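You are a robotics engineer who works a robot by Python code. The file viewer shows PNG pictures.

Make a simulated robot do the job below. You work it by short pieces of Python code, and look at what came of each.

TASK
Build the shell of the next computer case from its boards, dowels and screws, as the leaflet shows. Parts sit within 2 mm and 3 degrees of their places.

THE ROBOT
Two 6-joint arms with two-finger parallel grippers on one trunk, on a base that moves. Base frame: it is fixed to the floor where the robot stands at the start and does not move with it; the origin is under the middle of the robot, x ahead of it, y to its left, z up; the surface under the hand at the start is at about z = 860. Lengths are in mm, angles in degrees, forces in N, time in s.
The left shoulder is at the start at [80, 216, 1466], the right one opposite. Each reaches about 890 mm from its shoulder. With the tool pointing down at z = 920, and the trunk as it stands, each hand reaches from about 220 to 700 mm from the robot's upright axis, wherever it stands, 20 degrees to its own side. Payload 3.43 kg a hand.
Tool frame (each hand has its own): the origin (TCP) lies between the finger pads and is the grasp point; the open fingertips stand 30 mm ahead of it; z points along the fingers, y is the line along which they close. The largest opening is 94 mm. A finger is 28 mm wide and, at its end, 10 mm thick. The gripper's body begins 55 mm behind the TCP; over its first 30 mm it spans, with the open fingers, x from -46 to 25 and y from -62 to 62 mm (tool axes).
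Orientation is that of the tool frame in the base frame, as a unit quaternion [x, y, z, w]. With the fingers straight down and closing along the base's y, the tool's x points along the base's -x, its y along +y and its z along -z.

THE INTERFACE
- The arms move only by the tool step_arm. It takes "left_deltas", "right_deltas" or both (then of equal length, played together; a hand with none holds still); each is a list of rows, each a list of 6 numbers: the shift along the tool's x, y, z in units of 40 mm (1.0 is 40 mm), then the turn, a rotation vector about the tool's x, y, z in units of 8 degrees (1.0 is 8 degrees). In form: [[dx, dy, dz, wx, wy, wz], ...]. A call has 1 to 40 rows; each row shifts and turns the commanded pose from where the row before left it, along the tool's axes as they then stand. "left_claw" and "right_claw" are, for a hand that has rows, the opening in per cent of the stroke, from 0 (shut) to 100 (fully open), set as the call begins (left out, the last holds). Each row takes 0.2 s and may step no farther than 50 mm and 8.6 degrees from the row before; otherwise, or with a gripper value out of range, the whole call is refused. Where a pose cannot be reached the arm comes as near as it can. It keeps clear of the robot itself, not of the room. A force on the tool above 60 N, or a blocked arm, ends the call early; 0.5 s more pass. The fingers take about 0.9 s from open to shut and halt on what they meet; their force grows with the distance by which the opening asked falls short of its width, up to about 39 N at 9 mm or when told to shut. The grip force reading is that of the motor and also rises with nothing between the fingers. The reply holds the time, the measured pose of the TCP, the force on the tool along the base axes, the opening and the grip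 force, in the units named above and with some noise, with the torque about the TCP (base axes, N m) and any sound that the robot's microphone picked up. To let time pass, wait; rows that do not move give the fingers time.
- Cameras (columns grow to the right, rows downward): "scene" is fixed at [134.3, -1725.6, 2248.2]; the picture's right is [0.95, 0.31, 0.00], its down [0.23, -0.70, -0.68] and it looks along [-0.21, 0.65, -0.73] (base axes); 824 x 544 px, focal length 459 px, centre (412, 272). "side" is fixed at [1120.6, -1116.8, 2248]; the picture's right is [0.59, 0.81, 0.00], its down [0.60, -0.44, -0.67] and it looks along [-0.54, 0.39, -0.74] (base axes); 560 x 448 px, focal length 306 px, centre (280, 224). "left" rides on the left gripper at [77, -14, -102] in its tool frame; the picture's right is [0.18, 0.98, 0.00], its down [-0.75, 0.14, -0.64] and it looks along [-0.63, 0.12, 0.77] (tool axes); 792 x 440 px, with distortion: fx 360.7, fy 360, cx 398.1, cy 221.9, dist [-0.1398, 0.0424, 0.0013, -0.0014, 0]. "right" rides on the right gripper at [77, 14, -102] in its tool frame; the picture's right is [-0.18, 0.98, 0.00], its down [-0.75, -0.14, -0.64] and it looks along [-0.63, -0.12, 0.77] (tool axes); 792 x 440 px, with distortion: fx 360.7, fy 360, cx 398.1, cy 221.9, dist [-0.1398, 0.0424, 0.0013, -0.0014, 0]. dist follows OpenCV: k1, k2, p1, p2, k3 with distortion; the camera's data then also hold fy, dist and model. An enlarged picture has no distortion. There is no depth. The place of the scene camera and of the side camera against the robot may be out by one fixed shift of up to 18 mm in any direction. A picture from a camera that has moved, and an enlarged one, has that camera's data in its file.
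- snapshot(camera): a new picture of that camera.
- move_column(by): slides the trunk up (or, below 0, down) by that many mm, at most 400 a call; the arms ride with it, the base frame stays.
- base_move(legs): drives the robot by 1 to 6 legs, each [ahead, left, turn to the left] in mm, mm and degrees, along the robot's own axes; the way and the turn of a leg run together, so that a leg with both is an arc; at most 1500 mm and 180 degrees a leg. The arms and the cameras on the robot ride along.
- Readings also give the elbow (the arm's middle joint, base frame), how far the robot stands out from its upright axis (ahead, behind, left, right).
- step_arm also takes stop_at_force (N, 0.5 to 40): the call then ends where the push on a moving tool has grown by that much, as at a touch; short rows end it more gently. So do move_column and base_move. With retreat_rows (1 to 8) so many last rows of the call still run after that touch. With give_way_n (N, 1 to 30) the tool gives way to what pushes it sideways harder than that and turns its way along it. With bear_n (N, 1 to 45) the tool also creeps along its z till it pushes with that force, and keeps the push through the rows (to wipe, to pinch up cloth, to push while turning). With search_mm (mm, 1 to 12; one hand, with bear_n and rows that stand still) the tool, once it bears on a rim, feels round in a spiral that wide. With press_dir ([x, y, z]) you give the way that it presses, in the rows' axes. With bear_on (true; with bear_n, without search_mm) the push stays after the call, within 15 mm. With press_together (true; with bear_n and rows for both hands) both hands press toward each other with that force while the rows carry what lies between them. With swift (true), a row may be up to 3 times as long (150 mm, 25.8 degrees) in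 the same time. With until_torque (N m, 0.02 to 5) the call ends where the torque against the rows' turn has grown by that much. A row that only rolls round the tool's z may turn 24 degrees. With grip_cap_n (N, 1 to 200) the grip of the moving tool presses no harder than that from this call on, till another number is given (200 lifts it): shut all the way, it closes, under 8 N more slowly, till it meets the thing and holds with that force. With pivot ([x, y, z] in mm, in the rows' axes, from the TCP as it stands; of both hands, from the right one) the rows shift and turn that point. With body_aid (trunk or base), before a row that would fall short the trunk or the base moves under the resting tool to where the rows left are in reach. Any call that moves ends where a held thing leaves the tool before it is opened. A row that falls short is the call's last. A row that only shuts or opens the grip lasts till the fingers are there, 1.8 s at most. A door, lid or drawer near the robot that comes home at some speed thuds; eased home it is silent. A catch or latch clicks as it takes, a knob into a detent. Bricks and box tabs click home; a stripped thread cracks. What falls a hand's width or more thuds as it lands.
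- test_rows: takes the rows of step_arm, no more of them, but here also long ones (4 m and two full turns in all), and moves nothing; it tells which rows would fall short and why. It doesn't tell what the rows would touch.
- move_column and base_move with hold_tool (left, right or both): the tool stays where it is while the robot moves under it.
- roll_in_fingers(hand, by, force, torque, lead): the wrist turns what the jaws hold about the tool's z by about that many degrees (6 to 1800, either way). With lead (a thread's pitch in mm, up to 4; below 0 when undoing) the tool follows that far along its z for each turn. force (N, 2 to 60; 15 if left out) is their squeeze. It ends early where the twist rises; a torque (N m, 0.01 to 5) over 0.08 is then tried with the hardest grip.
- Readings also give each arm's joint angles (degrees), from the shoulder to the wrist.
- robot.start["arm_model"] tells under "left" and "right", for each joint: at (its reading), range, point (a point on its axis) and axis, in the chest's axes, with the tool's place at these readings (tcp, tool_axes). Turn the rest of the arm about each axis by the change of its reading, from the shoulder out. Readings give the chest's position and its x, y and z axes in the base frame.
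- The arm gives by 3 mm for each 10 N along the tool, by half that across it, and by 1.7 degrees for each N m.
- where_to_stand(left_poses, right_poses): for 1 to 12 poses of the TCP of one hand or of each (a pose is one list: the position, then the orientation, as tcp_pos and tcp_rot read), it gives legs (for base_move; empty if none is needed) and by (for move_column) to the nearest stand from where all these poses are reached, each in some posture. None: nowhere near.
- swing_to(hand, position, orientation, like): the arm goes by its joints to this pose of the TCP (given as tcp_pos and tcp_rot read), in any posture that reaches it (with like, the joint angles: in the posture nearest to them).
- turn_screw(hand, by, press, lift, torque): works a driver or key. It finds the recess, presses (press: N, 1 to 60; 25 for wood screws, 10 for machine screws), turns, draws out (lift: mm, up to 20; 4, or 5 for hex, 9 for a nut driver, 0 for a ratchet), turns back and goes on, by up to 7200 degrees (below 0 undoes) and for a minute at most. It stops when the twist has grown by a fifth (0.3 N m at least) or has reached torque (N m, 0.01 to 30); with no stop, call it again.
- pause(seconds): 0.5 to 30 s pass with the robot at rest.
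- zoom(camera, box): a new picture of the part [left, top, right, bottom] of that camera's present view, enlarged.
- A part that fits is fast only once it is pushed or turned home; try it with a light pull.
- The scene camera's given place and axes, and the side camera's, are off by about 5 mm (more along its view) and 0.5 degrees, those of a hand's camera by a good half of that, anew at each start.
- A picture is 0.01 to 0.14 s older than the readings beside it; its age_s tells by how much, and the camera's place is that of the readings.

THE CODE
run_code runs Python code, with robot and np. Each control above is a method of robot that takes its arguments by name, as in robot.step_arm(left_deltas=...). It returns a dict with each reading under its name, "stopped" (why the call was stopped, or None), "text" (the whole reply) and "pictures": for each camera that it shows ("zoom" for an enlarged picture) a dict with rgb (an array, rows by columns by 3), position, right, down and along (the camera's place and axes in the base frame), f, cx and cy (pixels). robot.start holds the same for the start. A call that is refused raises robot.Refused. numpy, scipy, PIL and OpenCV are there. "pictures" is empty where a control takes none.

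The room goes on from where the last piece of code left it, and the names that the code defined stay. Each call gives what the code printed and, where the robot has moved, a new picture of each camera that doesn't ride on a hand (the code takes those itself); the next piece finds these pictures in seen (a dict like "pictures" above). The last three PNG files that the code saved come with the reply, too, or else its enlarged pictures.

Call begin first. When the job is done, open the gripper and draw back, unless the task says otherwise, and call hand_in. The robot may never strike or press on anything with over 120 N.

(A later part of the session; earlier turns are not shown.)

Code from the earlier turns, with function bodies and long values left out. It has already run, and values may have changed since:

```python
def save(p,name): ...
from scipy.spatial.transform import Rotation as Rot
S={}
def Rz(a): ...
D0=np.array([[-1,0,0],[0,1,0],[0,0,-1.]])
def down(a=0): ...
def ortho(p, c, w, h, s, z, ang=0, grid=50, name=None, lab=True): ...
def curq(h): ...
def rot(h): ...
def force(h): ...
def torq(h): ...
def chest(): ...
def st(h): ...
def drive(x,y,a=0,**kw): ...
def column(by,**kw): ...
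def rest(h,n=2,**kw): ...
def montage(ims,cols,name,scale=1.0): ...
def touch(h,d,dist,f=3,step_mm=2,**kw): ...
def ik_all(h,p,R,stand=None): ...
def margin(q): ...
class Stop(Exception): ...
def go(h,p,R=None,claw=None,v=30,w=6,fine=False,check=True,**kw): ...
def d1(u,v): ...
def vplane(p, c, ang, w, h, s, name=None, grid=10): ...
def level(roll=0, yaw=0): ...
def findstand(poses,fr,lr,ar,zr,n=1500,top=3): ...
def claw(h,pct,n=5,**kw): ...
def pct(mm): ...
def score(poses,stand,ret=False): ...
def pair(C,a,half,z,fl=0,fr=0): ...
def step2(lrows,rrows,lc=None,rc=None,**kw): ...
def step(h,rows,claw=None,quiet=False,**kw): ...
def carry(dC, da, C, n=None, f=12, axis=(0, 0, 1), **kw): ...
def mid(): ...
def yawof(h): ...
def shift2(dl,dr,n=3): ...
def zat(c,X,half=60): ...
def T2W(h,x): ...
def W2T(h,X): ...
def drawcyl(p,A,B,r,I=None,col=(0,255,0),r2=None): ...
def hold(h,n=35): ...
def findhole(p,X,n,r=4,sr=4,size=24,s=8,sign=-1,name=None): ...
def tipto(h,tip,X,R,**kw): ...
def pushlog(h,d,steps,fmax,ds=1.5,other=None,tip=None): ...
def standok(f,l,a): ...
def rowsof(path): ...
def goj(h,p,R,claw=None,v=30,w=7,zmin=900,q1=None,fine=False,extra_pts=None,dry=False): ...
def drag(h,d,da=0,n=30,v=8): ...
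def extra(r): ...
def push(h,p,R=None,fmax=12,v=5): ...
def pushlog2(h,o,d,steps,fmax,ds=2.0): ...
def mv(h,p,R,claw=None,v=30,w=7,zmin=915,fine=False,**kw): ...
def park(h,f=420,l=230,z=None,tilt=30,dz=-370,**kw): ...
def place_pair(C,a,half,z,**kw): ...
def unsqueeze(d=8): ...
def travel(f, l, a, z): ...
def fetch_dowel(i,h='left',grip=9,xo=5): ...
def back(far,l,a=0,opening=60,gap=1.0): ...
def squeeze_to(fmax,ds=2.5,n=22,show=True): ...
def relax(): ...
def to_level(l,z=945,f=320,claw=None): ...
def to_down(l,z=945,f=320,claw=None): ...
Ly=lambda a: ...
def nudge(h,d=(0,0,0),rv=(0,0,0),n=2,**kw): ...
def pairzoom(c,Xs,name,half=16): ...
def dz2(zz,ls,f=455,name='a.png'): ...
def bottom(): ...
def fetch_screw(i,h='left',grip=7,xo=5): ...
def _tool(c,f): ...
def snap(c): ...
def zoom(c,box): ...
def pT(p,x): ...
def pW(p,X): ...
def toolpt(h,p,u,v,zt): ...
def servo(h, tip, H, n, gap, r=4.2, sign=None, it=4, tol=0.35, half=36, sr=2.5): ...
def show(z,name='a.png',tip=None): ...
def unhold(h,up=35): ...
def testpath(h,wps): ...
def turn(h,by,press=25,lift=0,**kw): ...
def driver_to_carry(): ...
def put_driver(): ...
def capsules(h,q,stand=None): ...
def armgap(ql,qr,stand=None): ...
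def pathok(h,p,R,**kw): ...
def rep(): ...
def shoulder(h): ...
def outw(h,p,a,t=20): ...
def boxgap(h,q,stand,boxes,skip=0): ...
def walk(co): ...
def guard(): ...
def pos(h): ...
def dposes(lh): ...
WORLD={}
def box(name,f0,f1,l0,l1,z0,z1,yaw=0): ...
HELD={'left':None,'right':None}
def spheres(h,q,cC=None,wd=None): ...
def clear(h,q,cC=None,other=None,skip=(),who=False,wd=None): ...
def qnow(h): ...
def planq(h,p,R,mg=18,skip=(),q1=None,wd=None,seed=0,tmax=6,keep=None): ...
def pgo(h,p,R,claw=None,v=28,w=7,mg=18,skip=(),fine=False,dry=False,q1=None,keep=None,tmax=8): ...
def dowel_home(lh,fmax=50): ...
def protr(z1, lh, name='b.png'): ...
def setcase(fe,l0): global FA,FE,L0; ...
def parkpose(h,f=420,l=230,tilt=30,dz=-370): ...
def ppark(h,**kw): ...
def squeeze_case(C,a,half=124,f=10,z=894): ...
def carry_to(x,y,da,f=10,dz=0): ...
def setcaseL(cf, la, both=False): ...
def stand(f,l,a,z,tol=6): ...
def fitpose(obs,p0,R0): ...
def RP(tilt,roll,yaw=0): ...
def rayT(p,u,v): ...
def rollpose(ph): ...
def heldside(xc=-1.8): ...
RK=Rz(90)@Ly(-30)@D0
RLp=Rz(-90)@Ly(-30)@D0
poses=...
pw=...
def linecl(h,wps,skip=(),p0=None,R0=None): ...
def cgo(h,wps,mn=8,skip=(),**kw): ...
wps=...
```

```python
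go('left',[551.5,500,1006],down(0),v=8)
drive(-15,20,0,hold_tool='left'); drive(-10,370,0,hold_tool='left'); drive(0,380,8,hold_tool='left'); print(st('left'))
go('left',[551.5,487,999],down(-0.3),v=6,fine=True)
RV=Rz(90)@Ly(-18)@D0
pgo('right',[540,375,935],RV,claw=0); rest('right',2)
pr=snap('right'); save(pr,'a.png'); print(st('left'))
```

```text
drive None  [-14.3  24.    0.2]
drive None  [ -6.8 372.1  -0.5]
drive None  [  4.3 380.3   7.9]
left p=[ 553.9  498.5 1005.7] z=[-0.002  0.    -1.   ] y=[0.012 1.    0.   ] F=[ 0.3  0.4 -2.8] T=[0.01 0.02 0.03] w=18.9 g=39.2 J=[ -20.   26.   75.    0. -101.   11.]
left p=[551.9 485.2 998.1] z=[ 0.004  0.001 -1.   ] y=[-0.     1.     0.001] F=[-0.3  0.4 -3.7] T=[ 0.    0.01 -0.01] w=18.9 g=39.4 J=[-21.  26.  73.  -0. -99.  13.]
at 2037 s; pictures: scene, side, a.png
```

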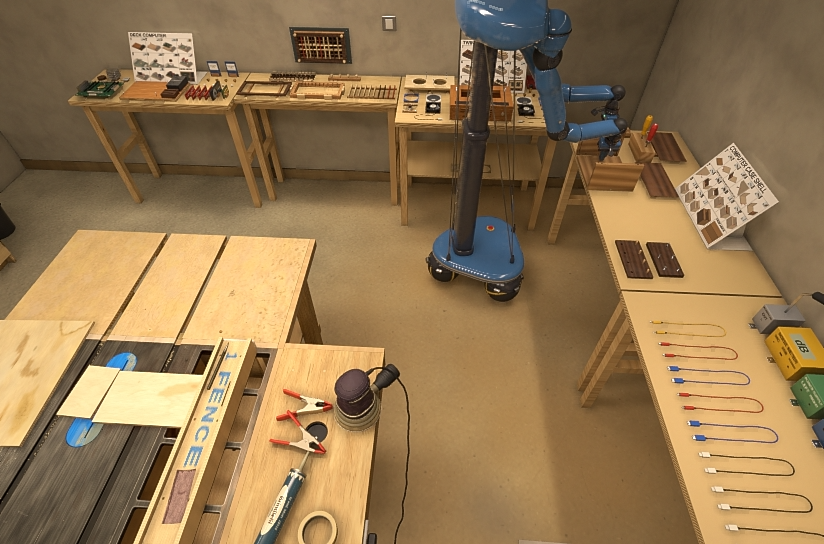

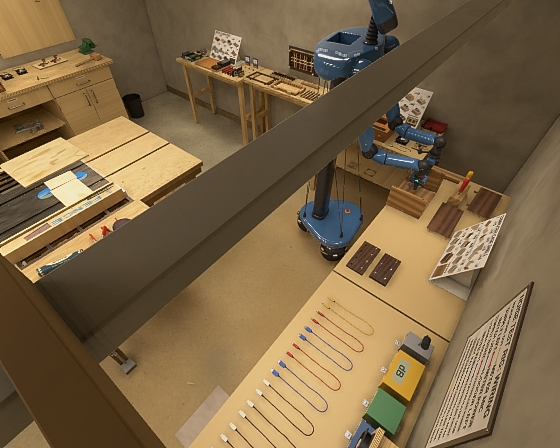

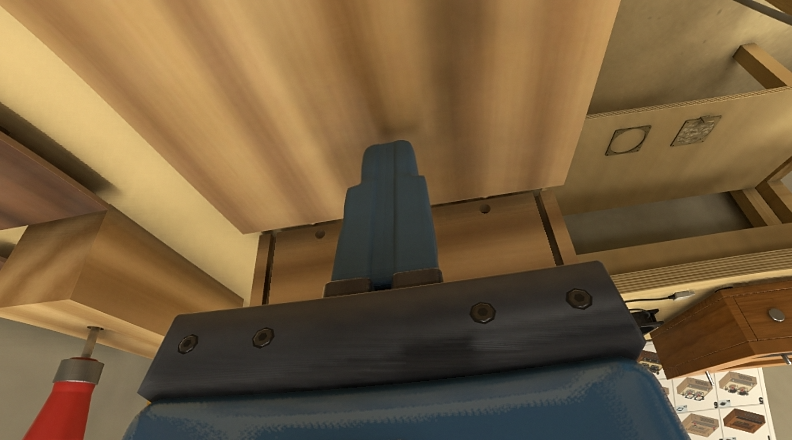

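```python
def sidecheck(name='a.png'):
    z=zoom('right',[225,130,585,290]); li=T2W('left',[0,-7.5,128])[1]
    out=[]
    for df in(-60,60):
        X,rr,I=findhole(z,[553+df,li,868+max(0,pos('left')[2]-996)],[0,-1,0],r=4,sr=4,sign=None); out.append(X); print('hole',X.round(2),round(rr,2))
    A=ortho(z,[553,455],260,36,5.5,875.5,ang=90,grid=10,lab=False); B=vplane(z,[553,li,880],90,260,36,5.5,grid=10)
    montage([B,A],1,name); return z,out
z,hs=sidecheck()
```

```text
hole [493.14 477.86 873.8 ] 3.92
hole [612.67 477.86 874.12] 3.92
at 2037 s; pictures: a.png
```

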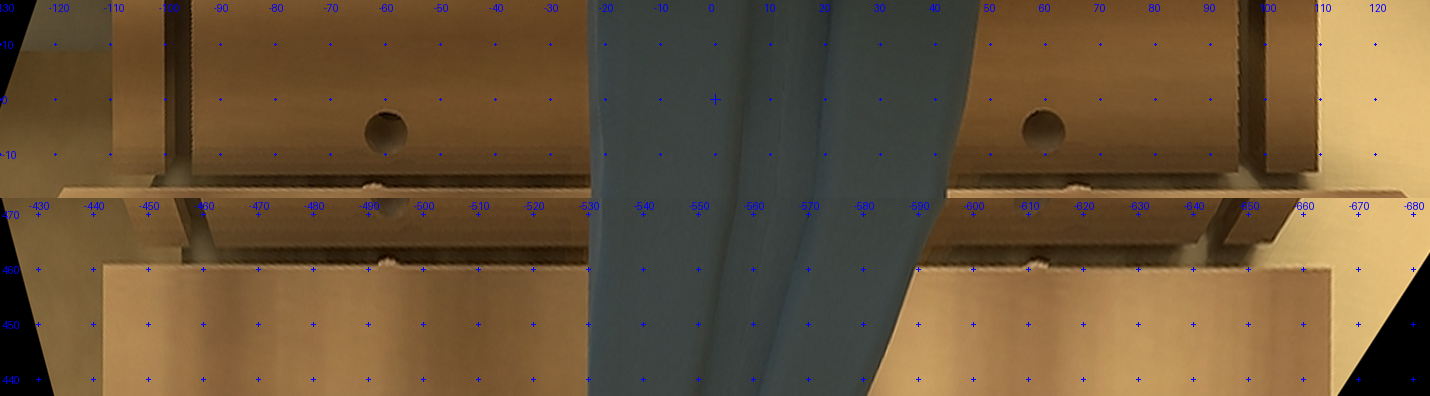

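```python
go('right',[540,365,914],RV,v=6); touch('right',[0,0,-1],10,f=3,step_mm=0.6); hold('right',20)
r=touch('left',[0,0,-1],6,f=1.8,step_mm=0.4); rest('left',2); print(st('left'))
pushlog('left',[0,-1,0],12,5.5,ds=1.5,other='right')
rest('left',2); print(st('left')); z=zoom('right',[225,150,585,350]); save(z,'a.png')
```

```text
>> stopped in row 13 (right hand): touch
right p=[537.9 366.6 907.5] z=[ 0.006  0.302 -0.953] y=[-1.     0.003 -0.005] F=[-2.5 -8.7 19.9] T=[-0.34  0.07 -0.01] w=0.0 g=30.2 J=[ -9.  16.  71.  17. -82. -75.]
  >> stopped in row 14 (left hand): touch
left p=[552.  487.1 996.4] z=[ 0.     0.002 -1.   ] y=[0.002 1.    0.002] F=[-0.3 -1.2 -1.5] T=[-0.02  0.24  0.02] w=18.9 g=39.0 J=[-21.  27.  72.   0. -98.  13.]
    1.0 mm F=  0.5 [0.4 0.5 1.1] (array([538.7, 366.8, 907.8]), array([-1.4, -7.9, 18.1])) 
    4.7 mm F=  1.8 [ 1.2  1.8 -0.2] (array([538.6, 366.9, 907.8]), array([-1.4, -7.5, 18.8])) 
    5.9 mm F=  0.7 [-0.2  0.7  0.5] (array([538.6, 367. , 907.8]), array([-0.8, -7. , 17.4])) 
    7.6 mm F=  0.6 [-0.9  0.6  0.1] (array([538.6, 367. , 907.8]), array([-0.8, -7.1, 18.1])) 
    9.4 mm F= -0.3 [ 0.  -0.3 -1.7] (array([538.6, 367. , 907.8]), array([-1.7, -6.4, 17.5])) 
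   10.7 mm F= -0.9 [ 1.  -0.9 -0.2] (array([538.6, 367. , 907.8]), array([-0.1, -6.5, 18.2])) 
   11.0 mm F=  0.5 [1.2 0.5 1.5] (array([538.6, 367. , 907.8]), array([-1.4, -7.7, 18. ])) 
   13.0 mm F=  1.0 [1.  1.  0.7] (array([538.6, 367. , 907.8]), array([-1.9, -6.6, 18.2])) 
   14.1 mm F=  0.5 [-0.8  0.5  1.5] (array([538.6, 367.1, 907.8]), array([-0.5, -7.1, 16.6])) 
   16.6 mm F=  0.4 [-0.5  0.4  1.4] (array([538.6, 367.1, 907.8]), array([-0.5, -6.2, 17.7])) 
   18.0 mm F=  2.5 [-0.1  2.5  1. ] (array([538.6, 367.1, 907.8]), array([-0.2, -7.3, 17.6])) 
   18.4 mm F=  1.9 [ 3.3  1.9 -0.4] (array([539.6, 367.7, 906.5]), array([-2.2, -6.9, 18.7])) 
left p=[551.  468.7 995.7] z=[ 0.005  0.009 -1.   ] y=[0.002 1.    0.009] F=[1.1 3.6 0.9] T=[ 0.17 -0.43 -0.07] w=18.9 g=38.8 J=[-23.  27.  71.  -0. -98.  15.]
at 2056 s; pictures: scene, side, a.png
```

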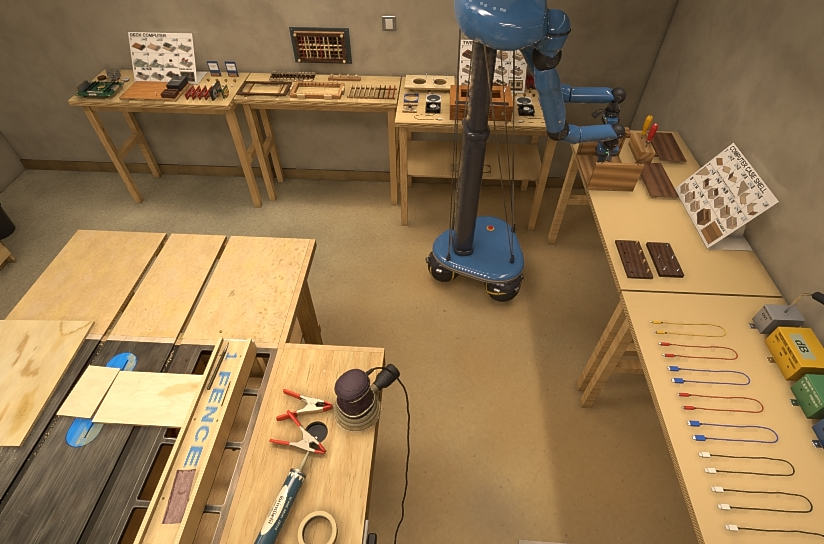

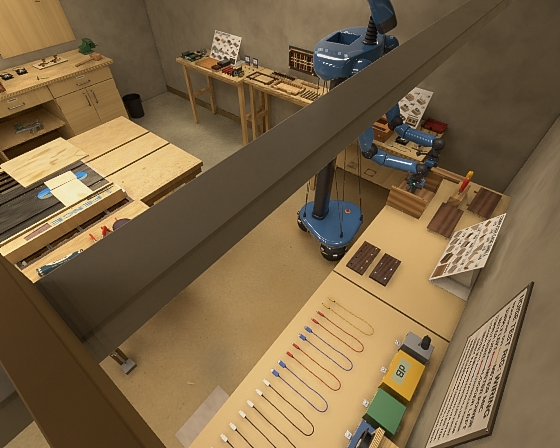

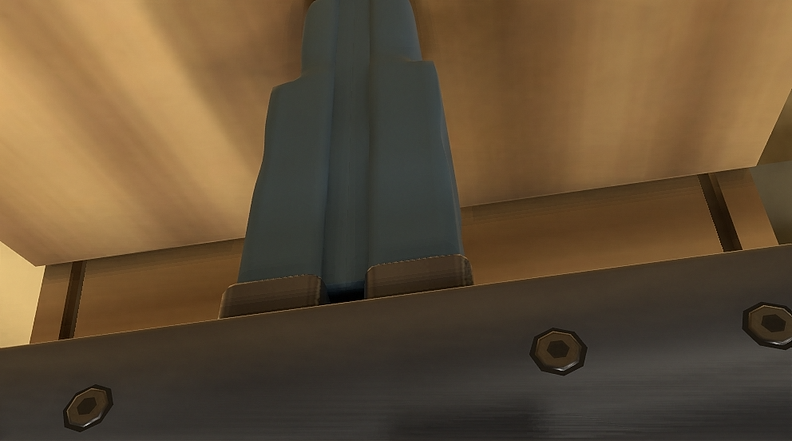

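```python
for i in range(4):
    nudge('left',[0,-1.0,0],n=2); print(pos('left').round(1),force('left').round(1),torq('left').round(2))
    if torq('left')[0]>0.6: break
for i in range(6):
    if torq('left')[0]<0.15: break
    nudge('left',[0,1.0,0],n=2); print('back',pos('left').round(1),force('left').round(1),torq('left').round(2))
claw('left',pct(24),4); print(st('left')); claw('left',pct(44),3)
z=zoom('right',[225,150,585,350]); save(z,'a.png'); save(snap('left'),'b.png')
```

```text
[552.1 467.8 995.9] [2.5 4.2 0.3] [ 0.26  0.32 -0.04]
[552.2 467.3 996. ] [-0.8  5.2  1.5] [ 0.33 -0.37 -0.02]
[551.8 467.8 995.9] [1.5 5.4 0.3] [0.36 0.03 0.  ]
[552.2 466.7 995.9] [0.6 6.4 0. ] [0.52 0.04 0.  ]
back [552.2 466.7 995.9] [2.3 6.4 1.5] [ 0.48  0.02 -0.02]
back [551.4 467.6 995.5] [1.4 5.  0.1] [ 0.37  0.03 -0.03]
back [551.7 466.8 995.3] [2.3 2.5 0.7] [ 0.13  0.07 -0.03]
left p=[551.1 466.5 995.2] z=[ 0.007  0.009 -1.   ] y=[0.002 1.    0.009] F=[ 0.6  0.9 -0.3] T=[-0.02 -0.   -0.03] w=24.6 g=0.1 J=[-23.  27.  71.  -0. -98.  15.]
at 2064 s; pictures: scene, side, a.png, b.png
```

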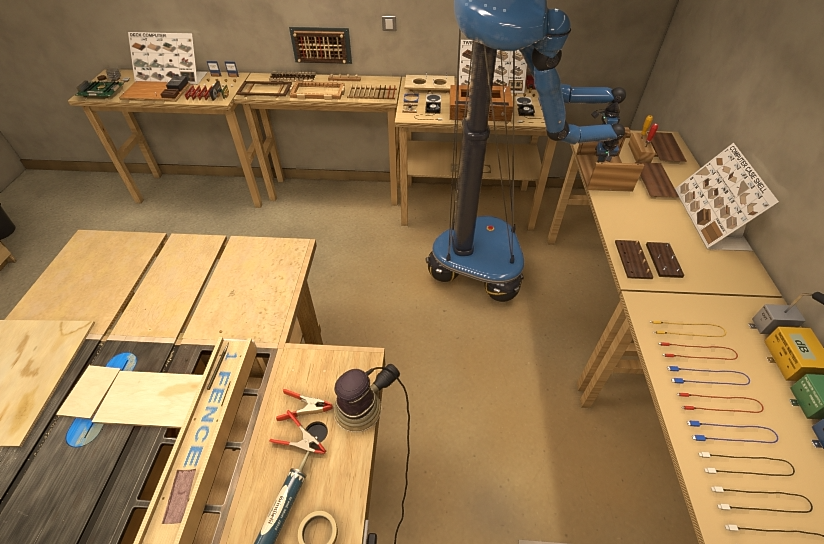

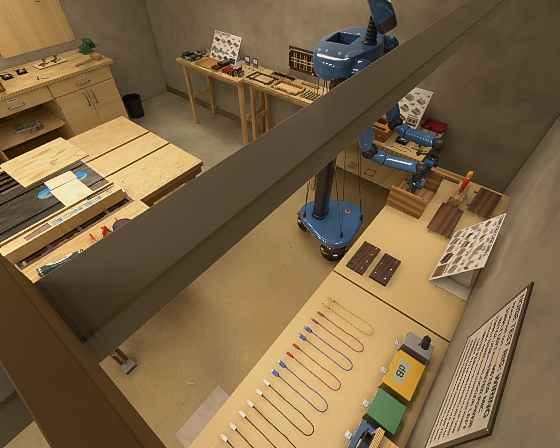

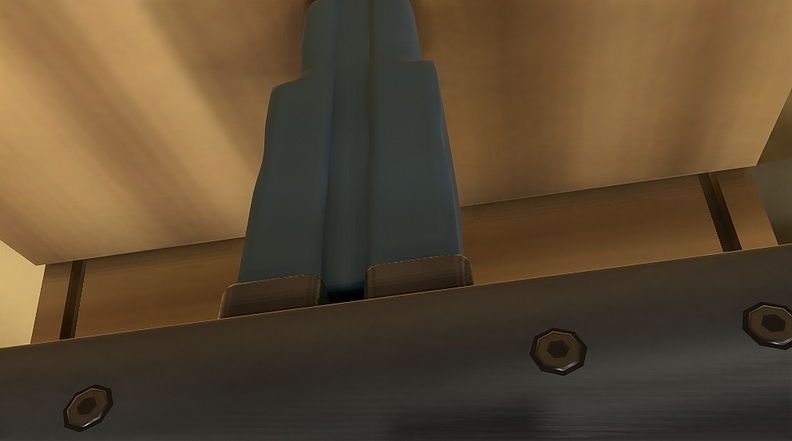

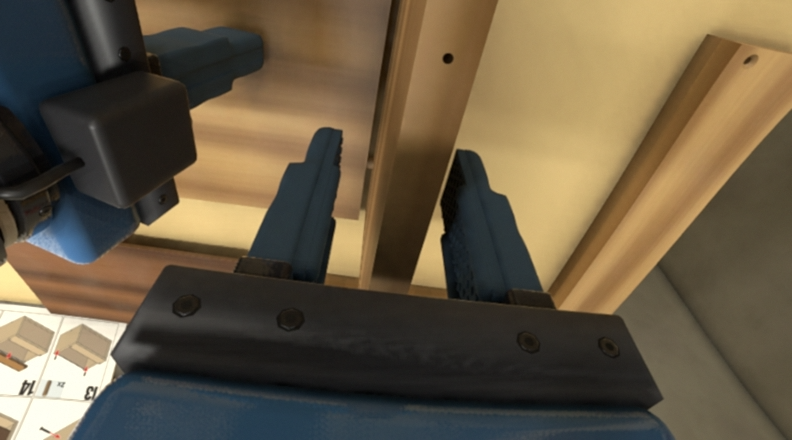

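```python
HELD['left']=None
go('left',pos('left')+[0,0,58],v=12)
unhold('right',30)
box('base',443,663,172.5,478,860,875.5); box('sideA',443,663,172.5,187.5,860,1010.5); box('sideB',443,663,459,478,860,1010.5)
pgo('left',[553,535,945],RLp,claw=pct(80),v=22); pgo('right',[553,120,945],RK,claw=pct(80),v=22)
go('left',[553,513,915],RLp,v=10,fine=1.0); go('left',[553,511,896.5],RLp,v=5,stop_at_force=4)
go('right',[553,137,915],RK,v=10,fine=1.0); go('right',[553,140,896.5],RK,v=5,stop_at_force=4)
print(st('left'));print(st('right'))
montage([snap('left'),snap('right')],2,'a.png')
```

```text
left via1 17 rows, tcp box [552. 468. 945.] [ 593.  548. 1085.]
  right via2 34 rows, tcp box [538.  96. 942.] [ 723.  361. 1152.]
left p=[552.9 511.6 895.9] z=[-0.004 -0.5   -0.866] y=[ 1.    -0.005 -0.002] F=[-0.2 -0.  -0.2] T=[-0.01 -0.01 -0.01] w=80.6 g=0.1 J=[  -6.   29.   45.   31.  -77. -100.]
right p=[554.3 142.2 896.2] z=[-0.004  0.501 -0.865] y=[-1.     0.003  0.006] F=[-0.1 -0.1  0. ] T=[0.02 0.   0.03] w=79.8 g=0.1 J=[  25.   20.   59.   29.  -89. -110.]
at 2090 s; pictures: scene, side, a.png
```

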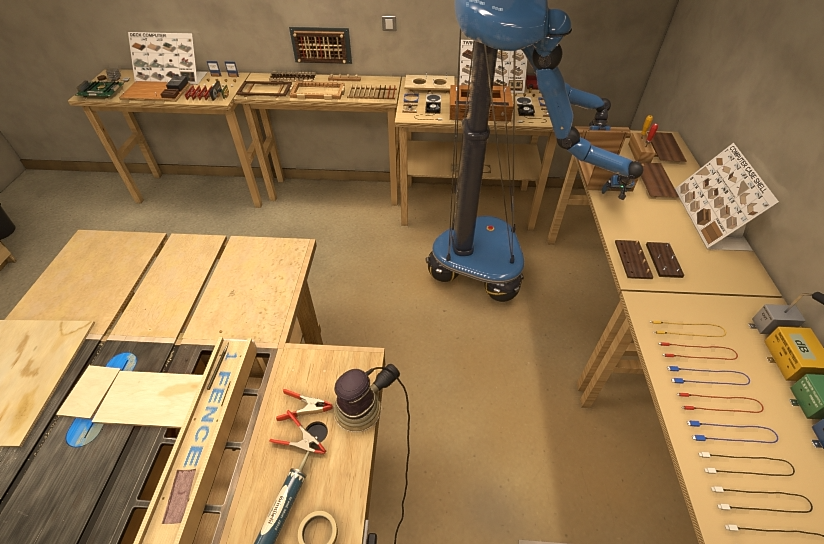

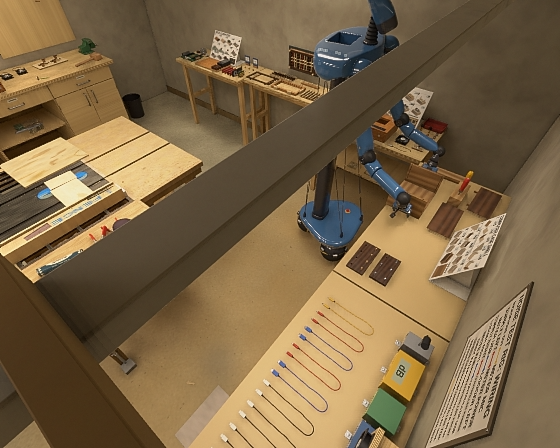

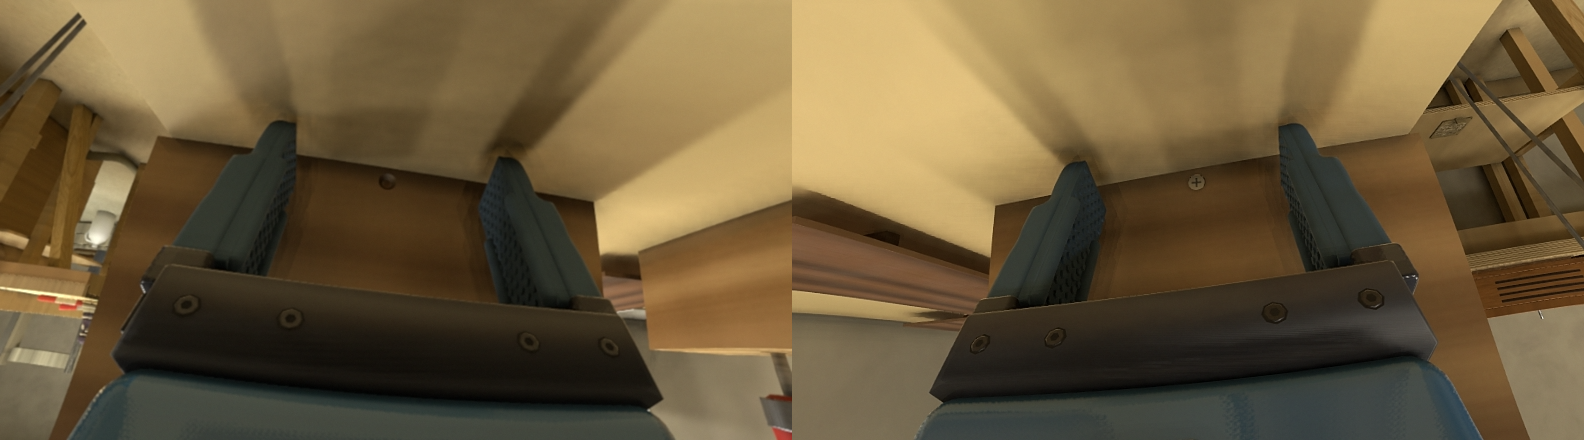

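```python
def tipgap(): return (T2W('left',[-14,0,30])-T2W('right',[-14,0,30]))[1]
def squeezeL(fmax,ds=0.55,n=40):
    log=[]
    for i in range(n):
        f=force('left')[1]; dz=-0.3 if f>3 else 0
        r=step2(*[[list(rot(k).T@np.array([0,s*ds,dz*ds])/40/2)+[0,0,0]]*2+[[0]*6] for k,s in(('left',-1),('right',1))])
        f=(force('left')[1]-force('right')[1])/2; log.append((round(f),round(tipgap(),1)))
        if r['stopped'] or f>fmax: break
    print([(int(a),float(b)) for a,b in log]); return log
shift2(np.array([0,-5,0.]),np.array([0,2,0.]),n=4); print(force('left'),force('right'),tipgap())
log=squeezeL(42); print(st('left'));print(st('right'))
```

```text
[0.458 0.911 0.4  ] [0.372 1.35  0.5  ] 308.582524382662
[(0, 307.0), (0, 308.0), (1, 304.8), (2, 304.8), (3, 304.1), (3, 304.3), (4, 304.0), (4, 303.4), (5, 303.2), (7, 303.2), (9, 303.7), (10, 302.7), (11, 302.6), (12, 303.2), (13, 303.1), (16, 302.7), (16, 302.6), (18, 302.3), (18, 301.7), (18, 301.8), (19, 301.5), (21, 301.9), (21, 301.7), (23, 301.2), (23, 300.8), (26, 298.9), (26, 299.1), (29, 299.5), (29, 299.2), (29, 299.6), (29, 300.4), (31, 298.4), (33, 298.4), (34, 299.4), (37, 297.3), (37, 297.3), (39, 297.3), (39, 297.3), (42, 297.4), (42, 298.6)]
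left p=[554.4 500.2 892.3] z=[ 0.001 -0.466 -0.885] y=[1.    0.    0.001] F=[-0.8 42.4  3.1] T=[ 0.84  0.01 -0.11] w=80.6 g=0.0 J=[ -9.  29.  45.  29. -76. -97.]
right p=[555.6 149.  894.6] z=[ 0.003  0.461 -0.887] y=[-1.     0.002 -0.002] F=[  0.3 -42.4  -1.2] T=[-0.93 -0.05  0.23] w=79.8 g=0.0 J=[  23.   20.   61.   26.  -88. -108.]
at 2120 s; pictures: scene, side
```

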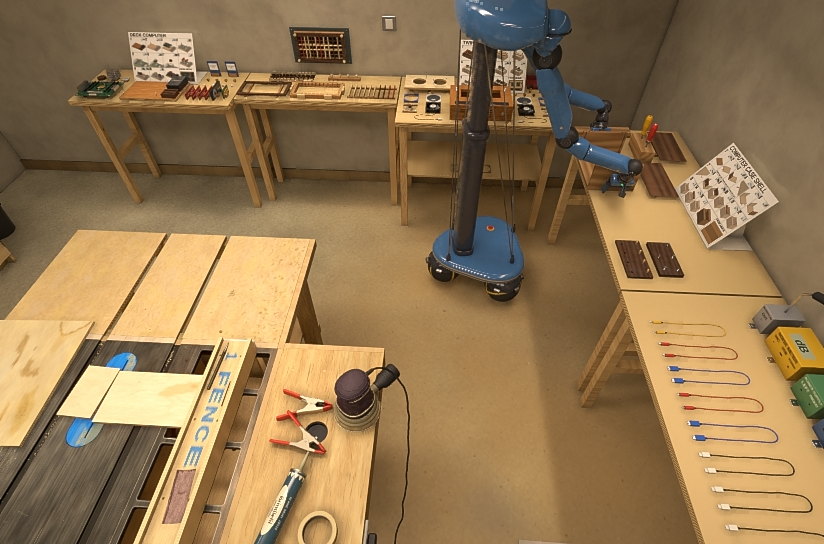

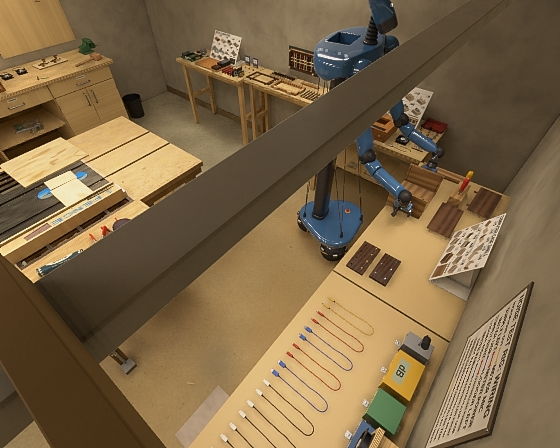

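```python
step2(*[[list(rot(k).T@np.array([0,s*1.5,0.55])/40)+[0,0,0]]*12+[[0]*6]*2 for k,s in(('left',1),('right',-1))]); print(force('left').round(1),force('right').round(1),pos('left').round(1),pos('right').round(1))
go('left',[553,535,945],RLp,v=12); go('right',[553,120,945],RK,v=12)
box('base',443,663,172.5,475,860,875.5); box('sideB',443,663,458,475,860,1010.5)
ppark('right')
pgo('left',[470,462,1065],Ly(-8)@D0,claw=pct(90)); rest('left',2)
pl=snap('left'); save(pl,'a.png')
```

```text
[-0.5 -0.5  0.3] [ 0.6  1.  -0.4] [552.5 502.4 897.4] [553.3 148.1 895.6]
  right via2 24 rows, tcp box [451.  64. 947.] [ 553.  210. 1127.]
  left via2 28 rows, tcp box [470. 462. 945.] [ 554.  610. 1085.]
at 2138 s; pictures: scene, side, a.png
```

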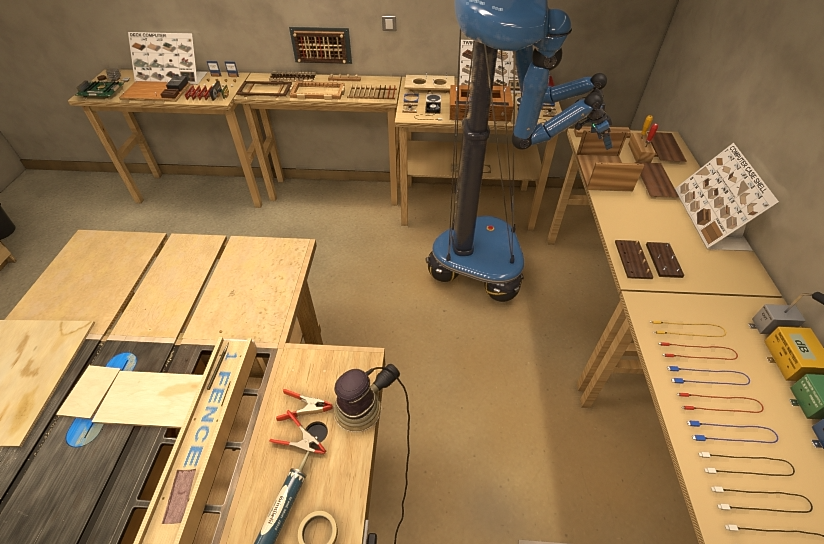

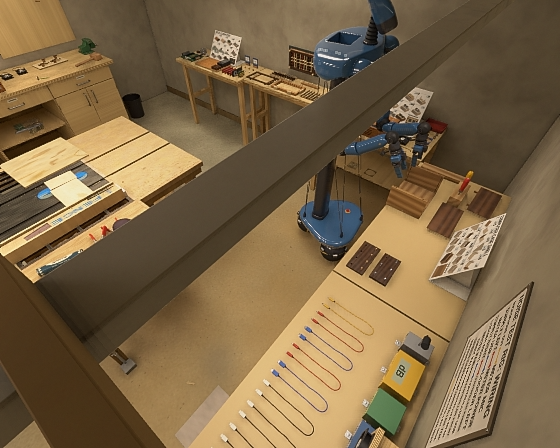

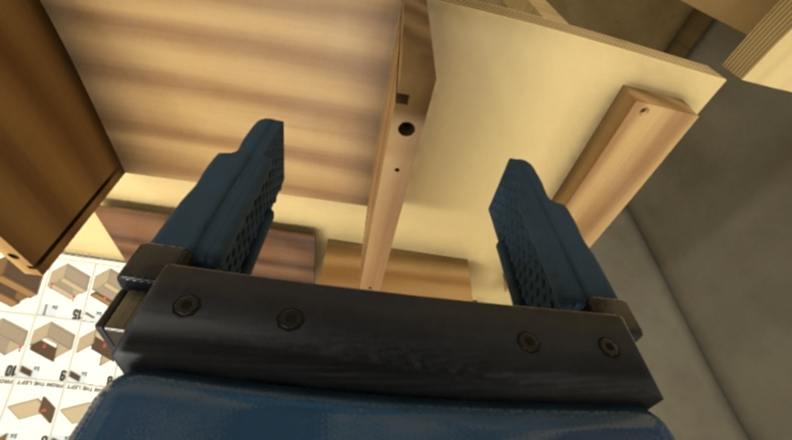

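```python
go('left',[440,455,1065],Ly(-8)@D0,v=12); rest('left',2)
za=zat('left',[443,458,875],35); zb=zat('left',[663,458,875],35); montage([za,zb],2,'a.png')
pl=snap('left'); ortho(pl,[553,330],420,300,3,875.5,name='b.png')
```

```text
at 2139 s; pictures: scene, side, a.png, b.png
```

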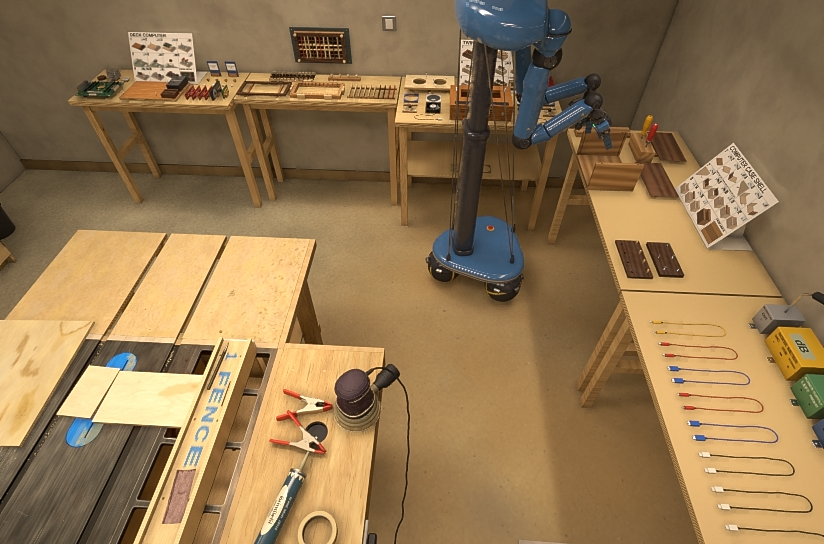

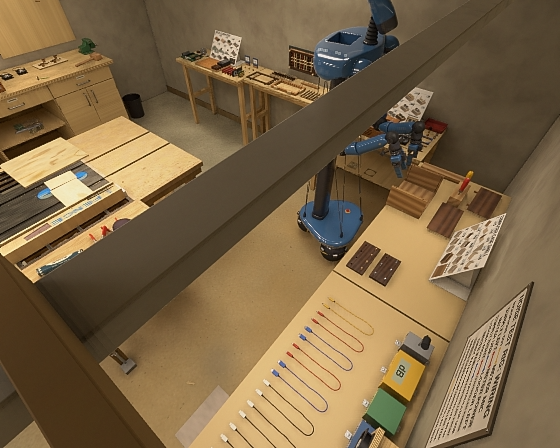

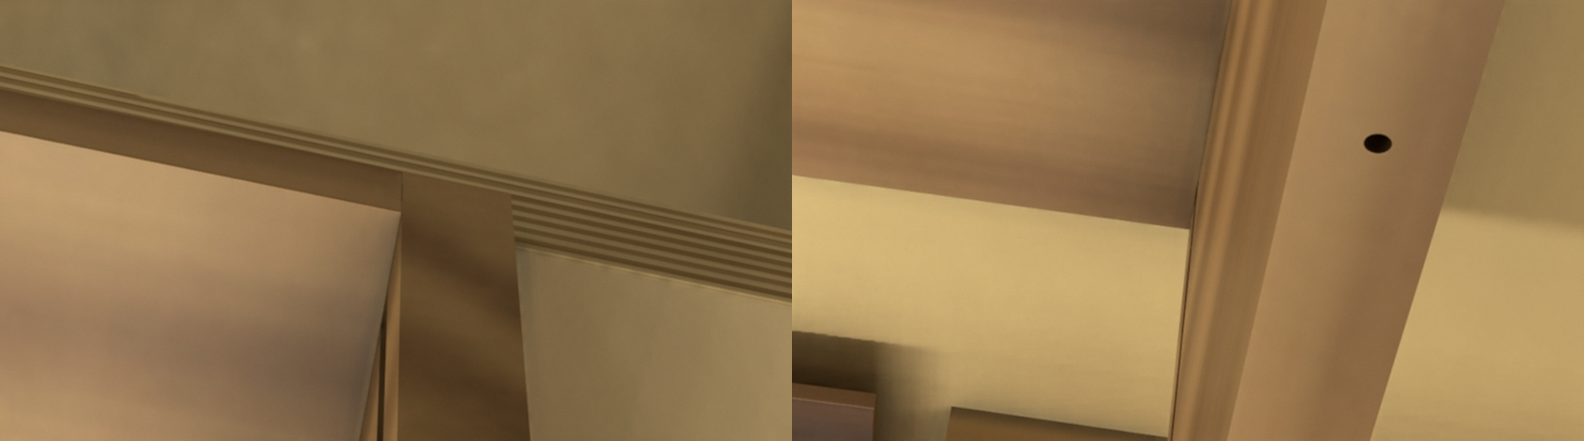

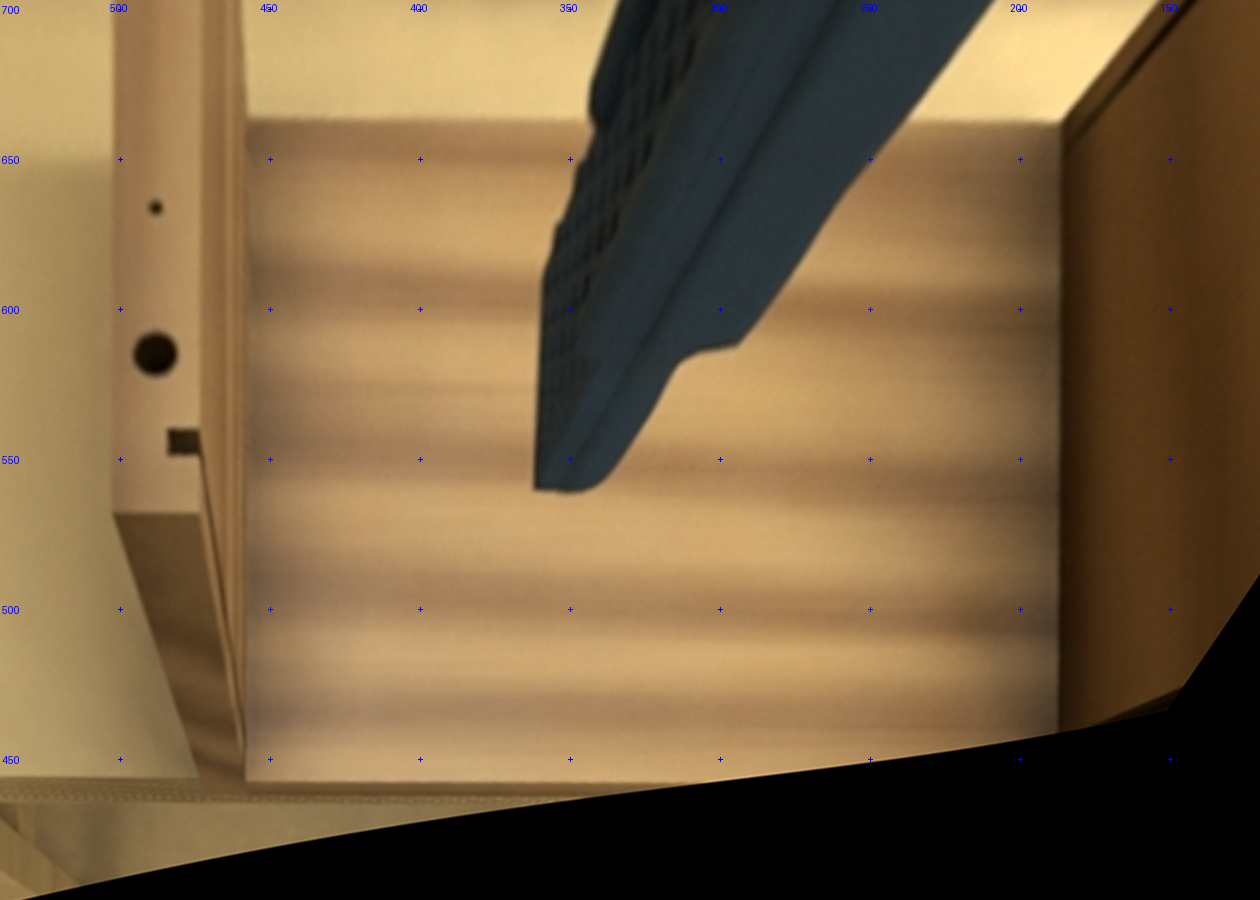

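```python
ppark('left',claw=pct(60))
stand(100,420,-15,1503)
C=np.array([553,322.5])
for h,p_,R in pair(C,-90,140,945,0,180): pgo(h,p_,R,claw=pct(60),v=22)
squeeze_case(C,-90,f=12)
carry_to(530,315,8,f=12); carry_to(526,275,52,f=12); carry_to(545,262,((-90-yawof('left'))+180)%360-180,f=12); carry_to(563,262,0,f=12)
unsqueeze(8)
shift2(np.array([0,8,55.]),np.array([0,-8,55.]),n=4)
pl,pr=snap('left'),snap('right')
montage([ortho(pl,[570,330],300,420,2.0,875.5),ortho(pr,[570,190],300,420,2.0,875.5)],2,'a.png')
```

```text
col None  1501.6
drive None  [ 92.9 416.4 -14.8]
  left via1 36 rows, tcp box [562. 314. 945.] [ 720.  530. 1133.]
  right via2 22 rows, tcp box [413.  88. 945.] [ 459.  322. 1132.]
[552.3 321.6 894.6] -179.9 -0.1 [ 7.9  0.5 -2.2] [-13.4  -1.4   3.6]
[532.2 313.4 895. ] -172.4 7.4 [11.4  3.  -0.4] [-8.6 -0.8  0.2]
[527.7 274.8 894.8] -120.5 59.5 [ 8.1 11.   0.3] [ -7.7 -11.   -1.7]
[545.4 261.  895. ] -89.9 90.0 [ 3.8 14.   1.5] [ -1.5 -11.7  -2.5]
[562.5 262.5 895.6] -89.5 90.4 [-2.2 11.4  1.9] [  0.5 -11.8  -5.1]
[-0.2 -0.3  0.6] [-0.5  0.1 -0.2]
at 2179 s; pictures: scene, side, a.png
```

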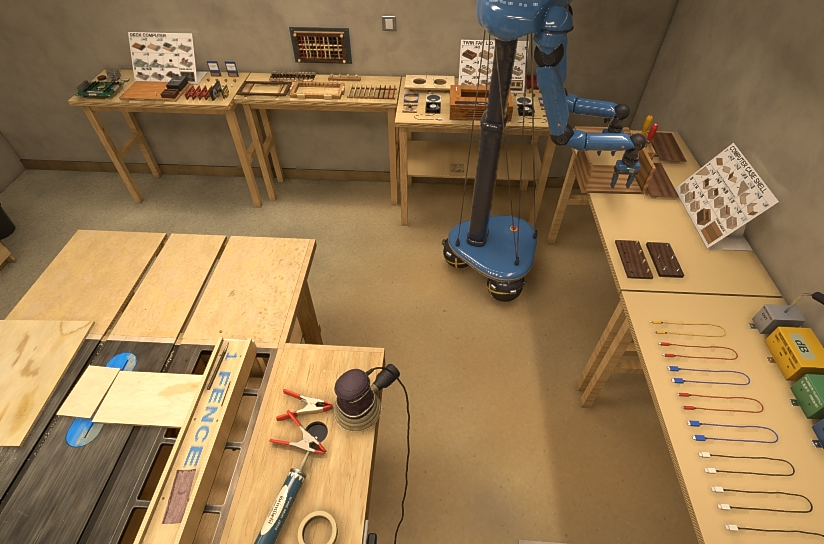

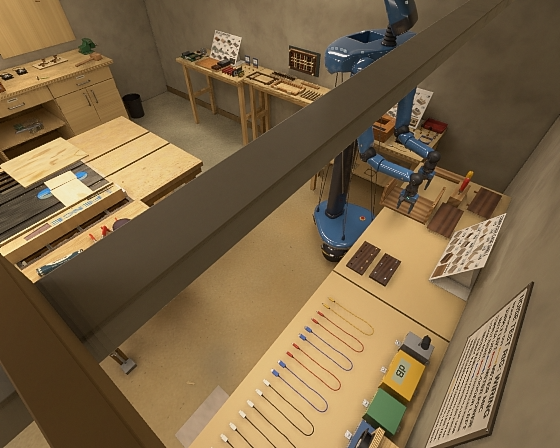

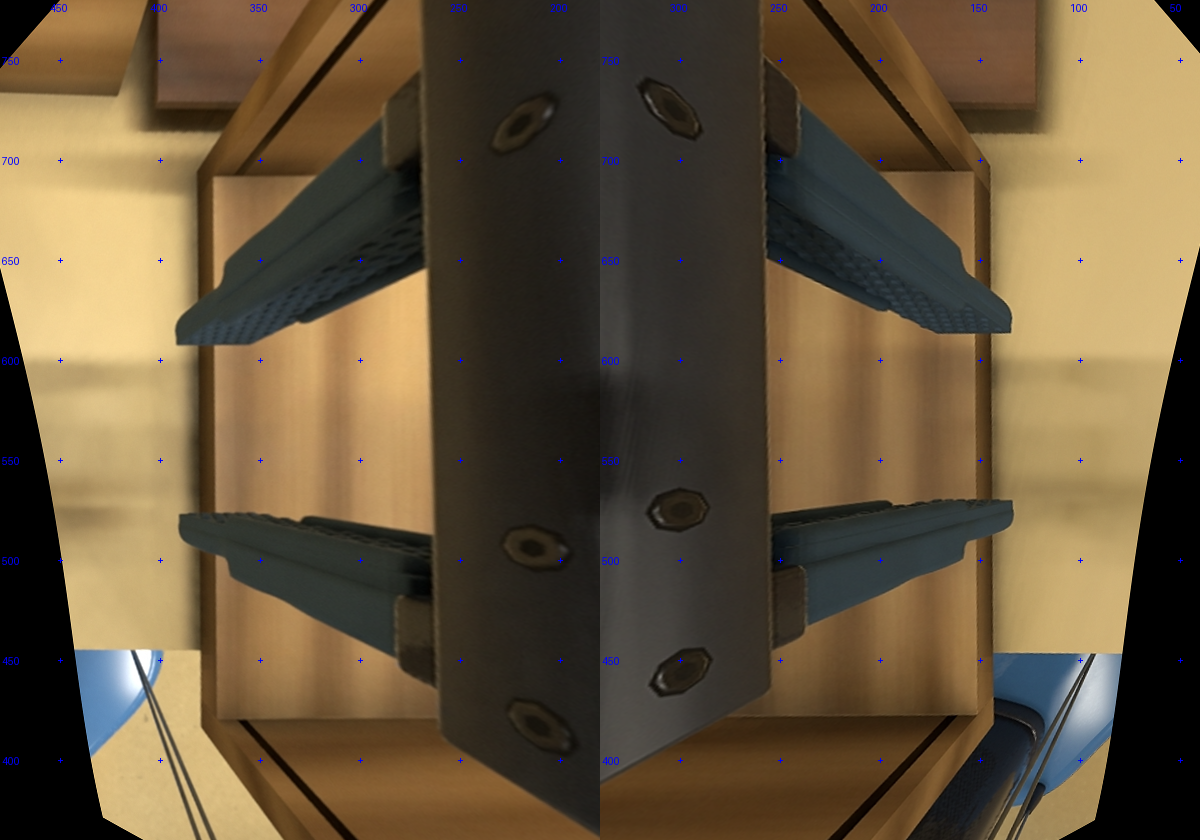

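```python
def setcaseF(fb,l0):
    box('base',fb,fb+301,l0-111,l0+111,860,875.5); box('sideB',fb,fb+15,l0-111,l0+111,860,1010.5); box('sideA',fb+286,fb+301,l0-111,l0+111,860,1010.5)
FB=407.0; L0=261.2; setcaseF(FB,262.3)
def chk(poses,stn,skip=('base','bench')):
    m,qs=score(poses,stn,True); cC=(np.array([stn[0],stn[1],stn[3]]),Rz(stn[2]))
    print(np.round(stn),round(m,1))
    for (h,p_,_),q in zip(poses,qs): print('   ',h,np.round(p_),None if q is None else (q.round().astype(int).tolist(),(lambda c:(round(c[0]),c[1]))(clear(h,q,cC,None,skip,True))))
poses=[('left',np.array([FB-65,L0,873]),level(0)),('left',np.array([FB-180,L0,868]),level(-90)),('left',np.array([FB-157,L0,868]),level(-90)),('left',np.array([FB-157,L0,868]),level(-160)),('left',np.array([FB-157,L0,868]),level(-20)),('right',np.array([565,L0,905.5]),down(180)),('right',np.array([565,L0,905.5]),down(90))]
chk(poses,(157,-244,62,1428))
ppark('left'); ppark('right')
travel(120,-500,0,1470)
TIP,z=fetch_screw(1); print(TIP)
```

```text
[ 157 -244   62 1428] 21.3
    left [342. 261. 873.] ([6, 13, 42, 103, -72, -127], (34, 'sideB'))
    left [227. 261. 868.] ([25, 9, 47, 92, -87, -34], (123, 'body'))
    left [250. 261. 868.] ([21, 9, 47, 94, -84, -34], (122, 'body'))
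    left [250. 261. 868.] ([21, 9, 47, 94, -84, 36], (122, 'body'))
    left [250. 261. 868.] ([21, 9, 47, 94, -84, -104], (122, 'body'))
    right [565. 261. 906.] ([-9, 38, 49, 0, -87, -109], (20, 'sideA'))
    right [565. 261. 906.] ([-9, 38, 49, 0, -87, -19], (63, 'sideA'))
drive None  [ 76.  417.1 -14.6]
drive None  [  65.9 -511.6   -1. ]
drive None  [ 122.4 -500.    -0.4]
col None  1473.0
screw seen [ 634.317 -298.696  896.2  ] 3.9568742545810145
left p=[ 639.3 -299.8  918.1] z=[ 0.001  0.004 -1.   ] y=[0.002 1.    0.004] F=[ 0.2  0.3 -0.4] T=[ 0.03 -0.02  0.03] w=6.2 g=39.2 J=[ -2.  13.  83.  -0. -96.   2.] [ 5.027  1.051 21.902]
[ 5.027  0.    56.902]
at 2211 s; pictures: scene, side, a.png
```

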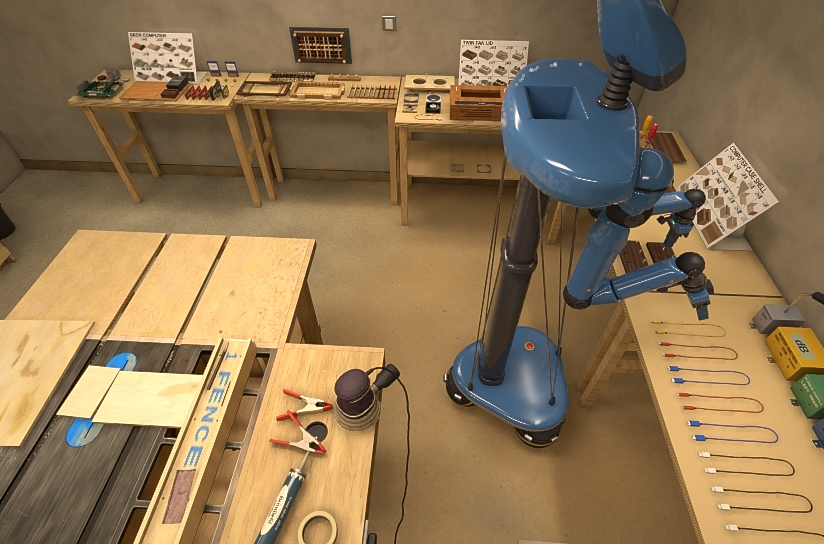

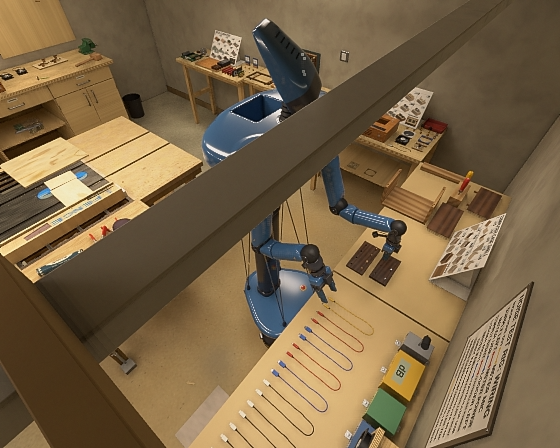

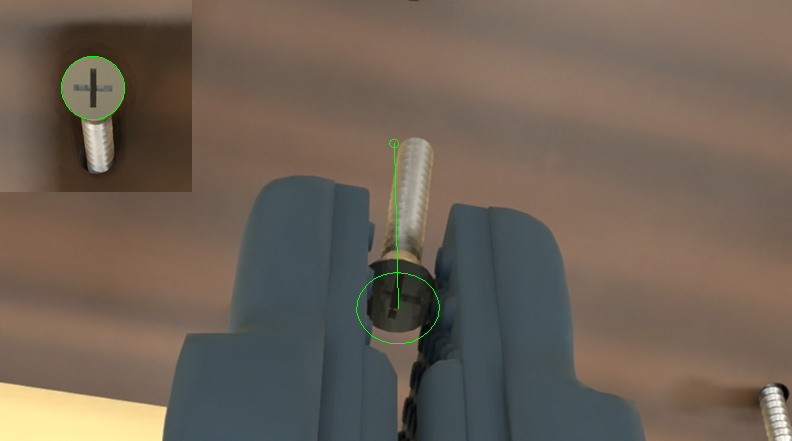

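```python
def screwaxis(z,uh,ue,zh=21.9):
    a=toolpt('left',z,*uh,zh); b=toolpt('left',z,*ue,zh+31); d=(b-a)/np.linalg.norm(b-a); print(a.round(2),b.round(2),d.round(3)); return a,d
def alignR(R,d):
    # turn the tool so that the held axis d (tool frame) lies along the z of R
    ax=np.cross(d,[0,0,1.]); return R@Rot.from_rotvec(ax/max(1e-9,np.linalg.norm(ax))*np.arccos(d[2])).as_matrix()
a_,d_=screwaxis(z,(401,298),(416,154))
HELD['left']=[(5,0,40,6),(5,2,52,5)]
go('left',pos('left')+[-20,0,70],outw('left',pos('left'),0,15)); ppark('left')
travel(157,-244,62,1460)
pgo('right',[565,L0,950],down(90),claw=0,v=22)
column(1430-S['chest position'][2],hold_tool='right')
pgo('left',[FB-110,L0,890],level(0)); rest('left',2)
z=zat('left',T2W('left',[5,0,38]),50); save(z,'a.png'); print(st('right'))
```

```text
[ 6.04  1.37 21.9 ] [ 5.93  3.12 52.9 ] [-0.004  0.056  0.998]
drive None  [  79.6 -500.8   -0.6]
drive None  [  68.9 -250.6   62.3]
drive None  [ 159.6 -245.    61.7]
col None  1461.2
col None  1428.5
  left joint 20 rows, tcp box [157. 218. 890.] [ 304.  261. 1057.]
right p=[565.6 264.4 948.5] z=[-0.004 -0.001 -1.   ] y=[-1.    -0.001  0.004] F=[0.1 0.1 0.7] T=[ 0.02 -0.01  0.  ] w=0.4 g=30.9 J=[-10.  37.  58.   0. -95. -19.]
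at 2235 s; pictures: scene, side, a.png
```

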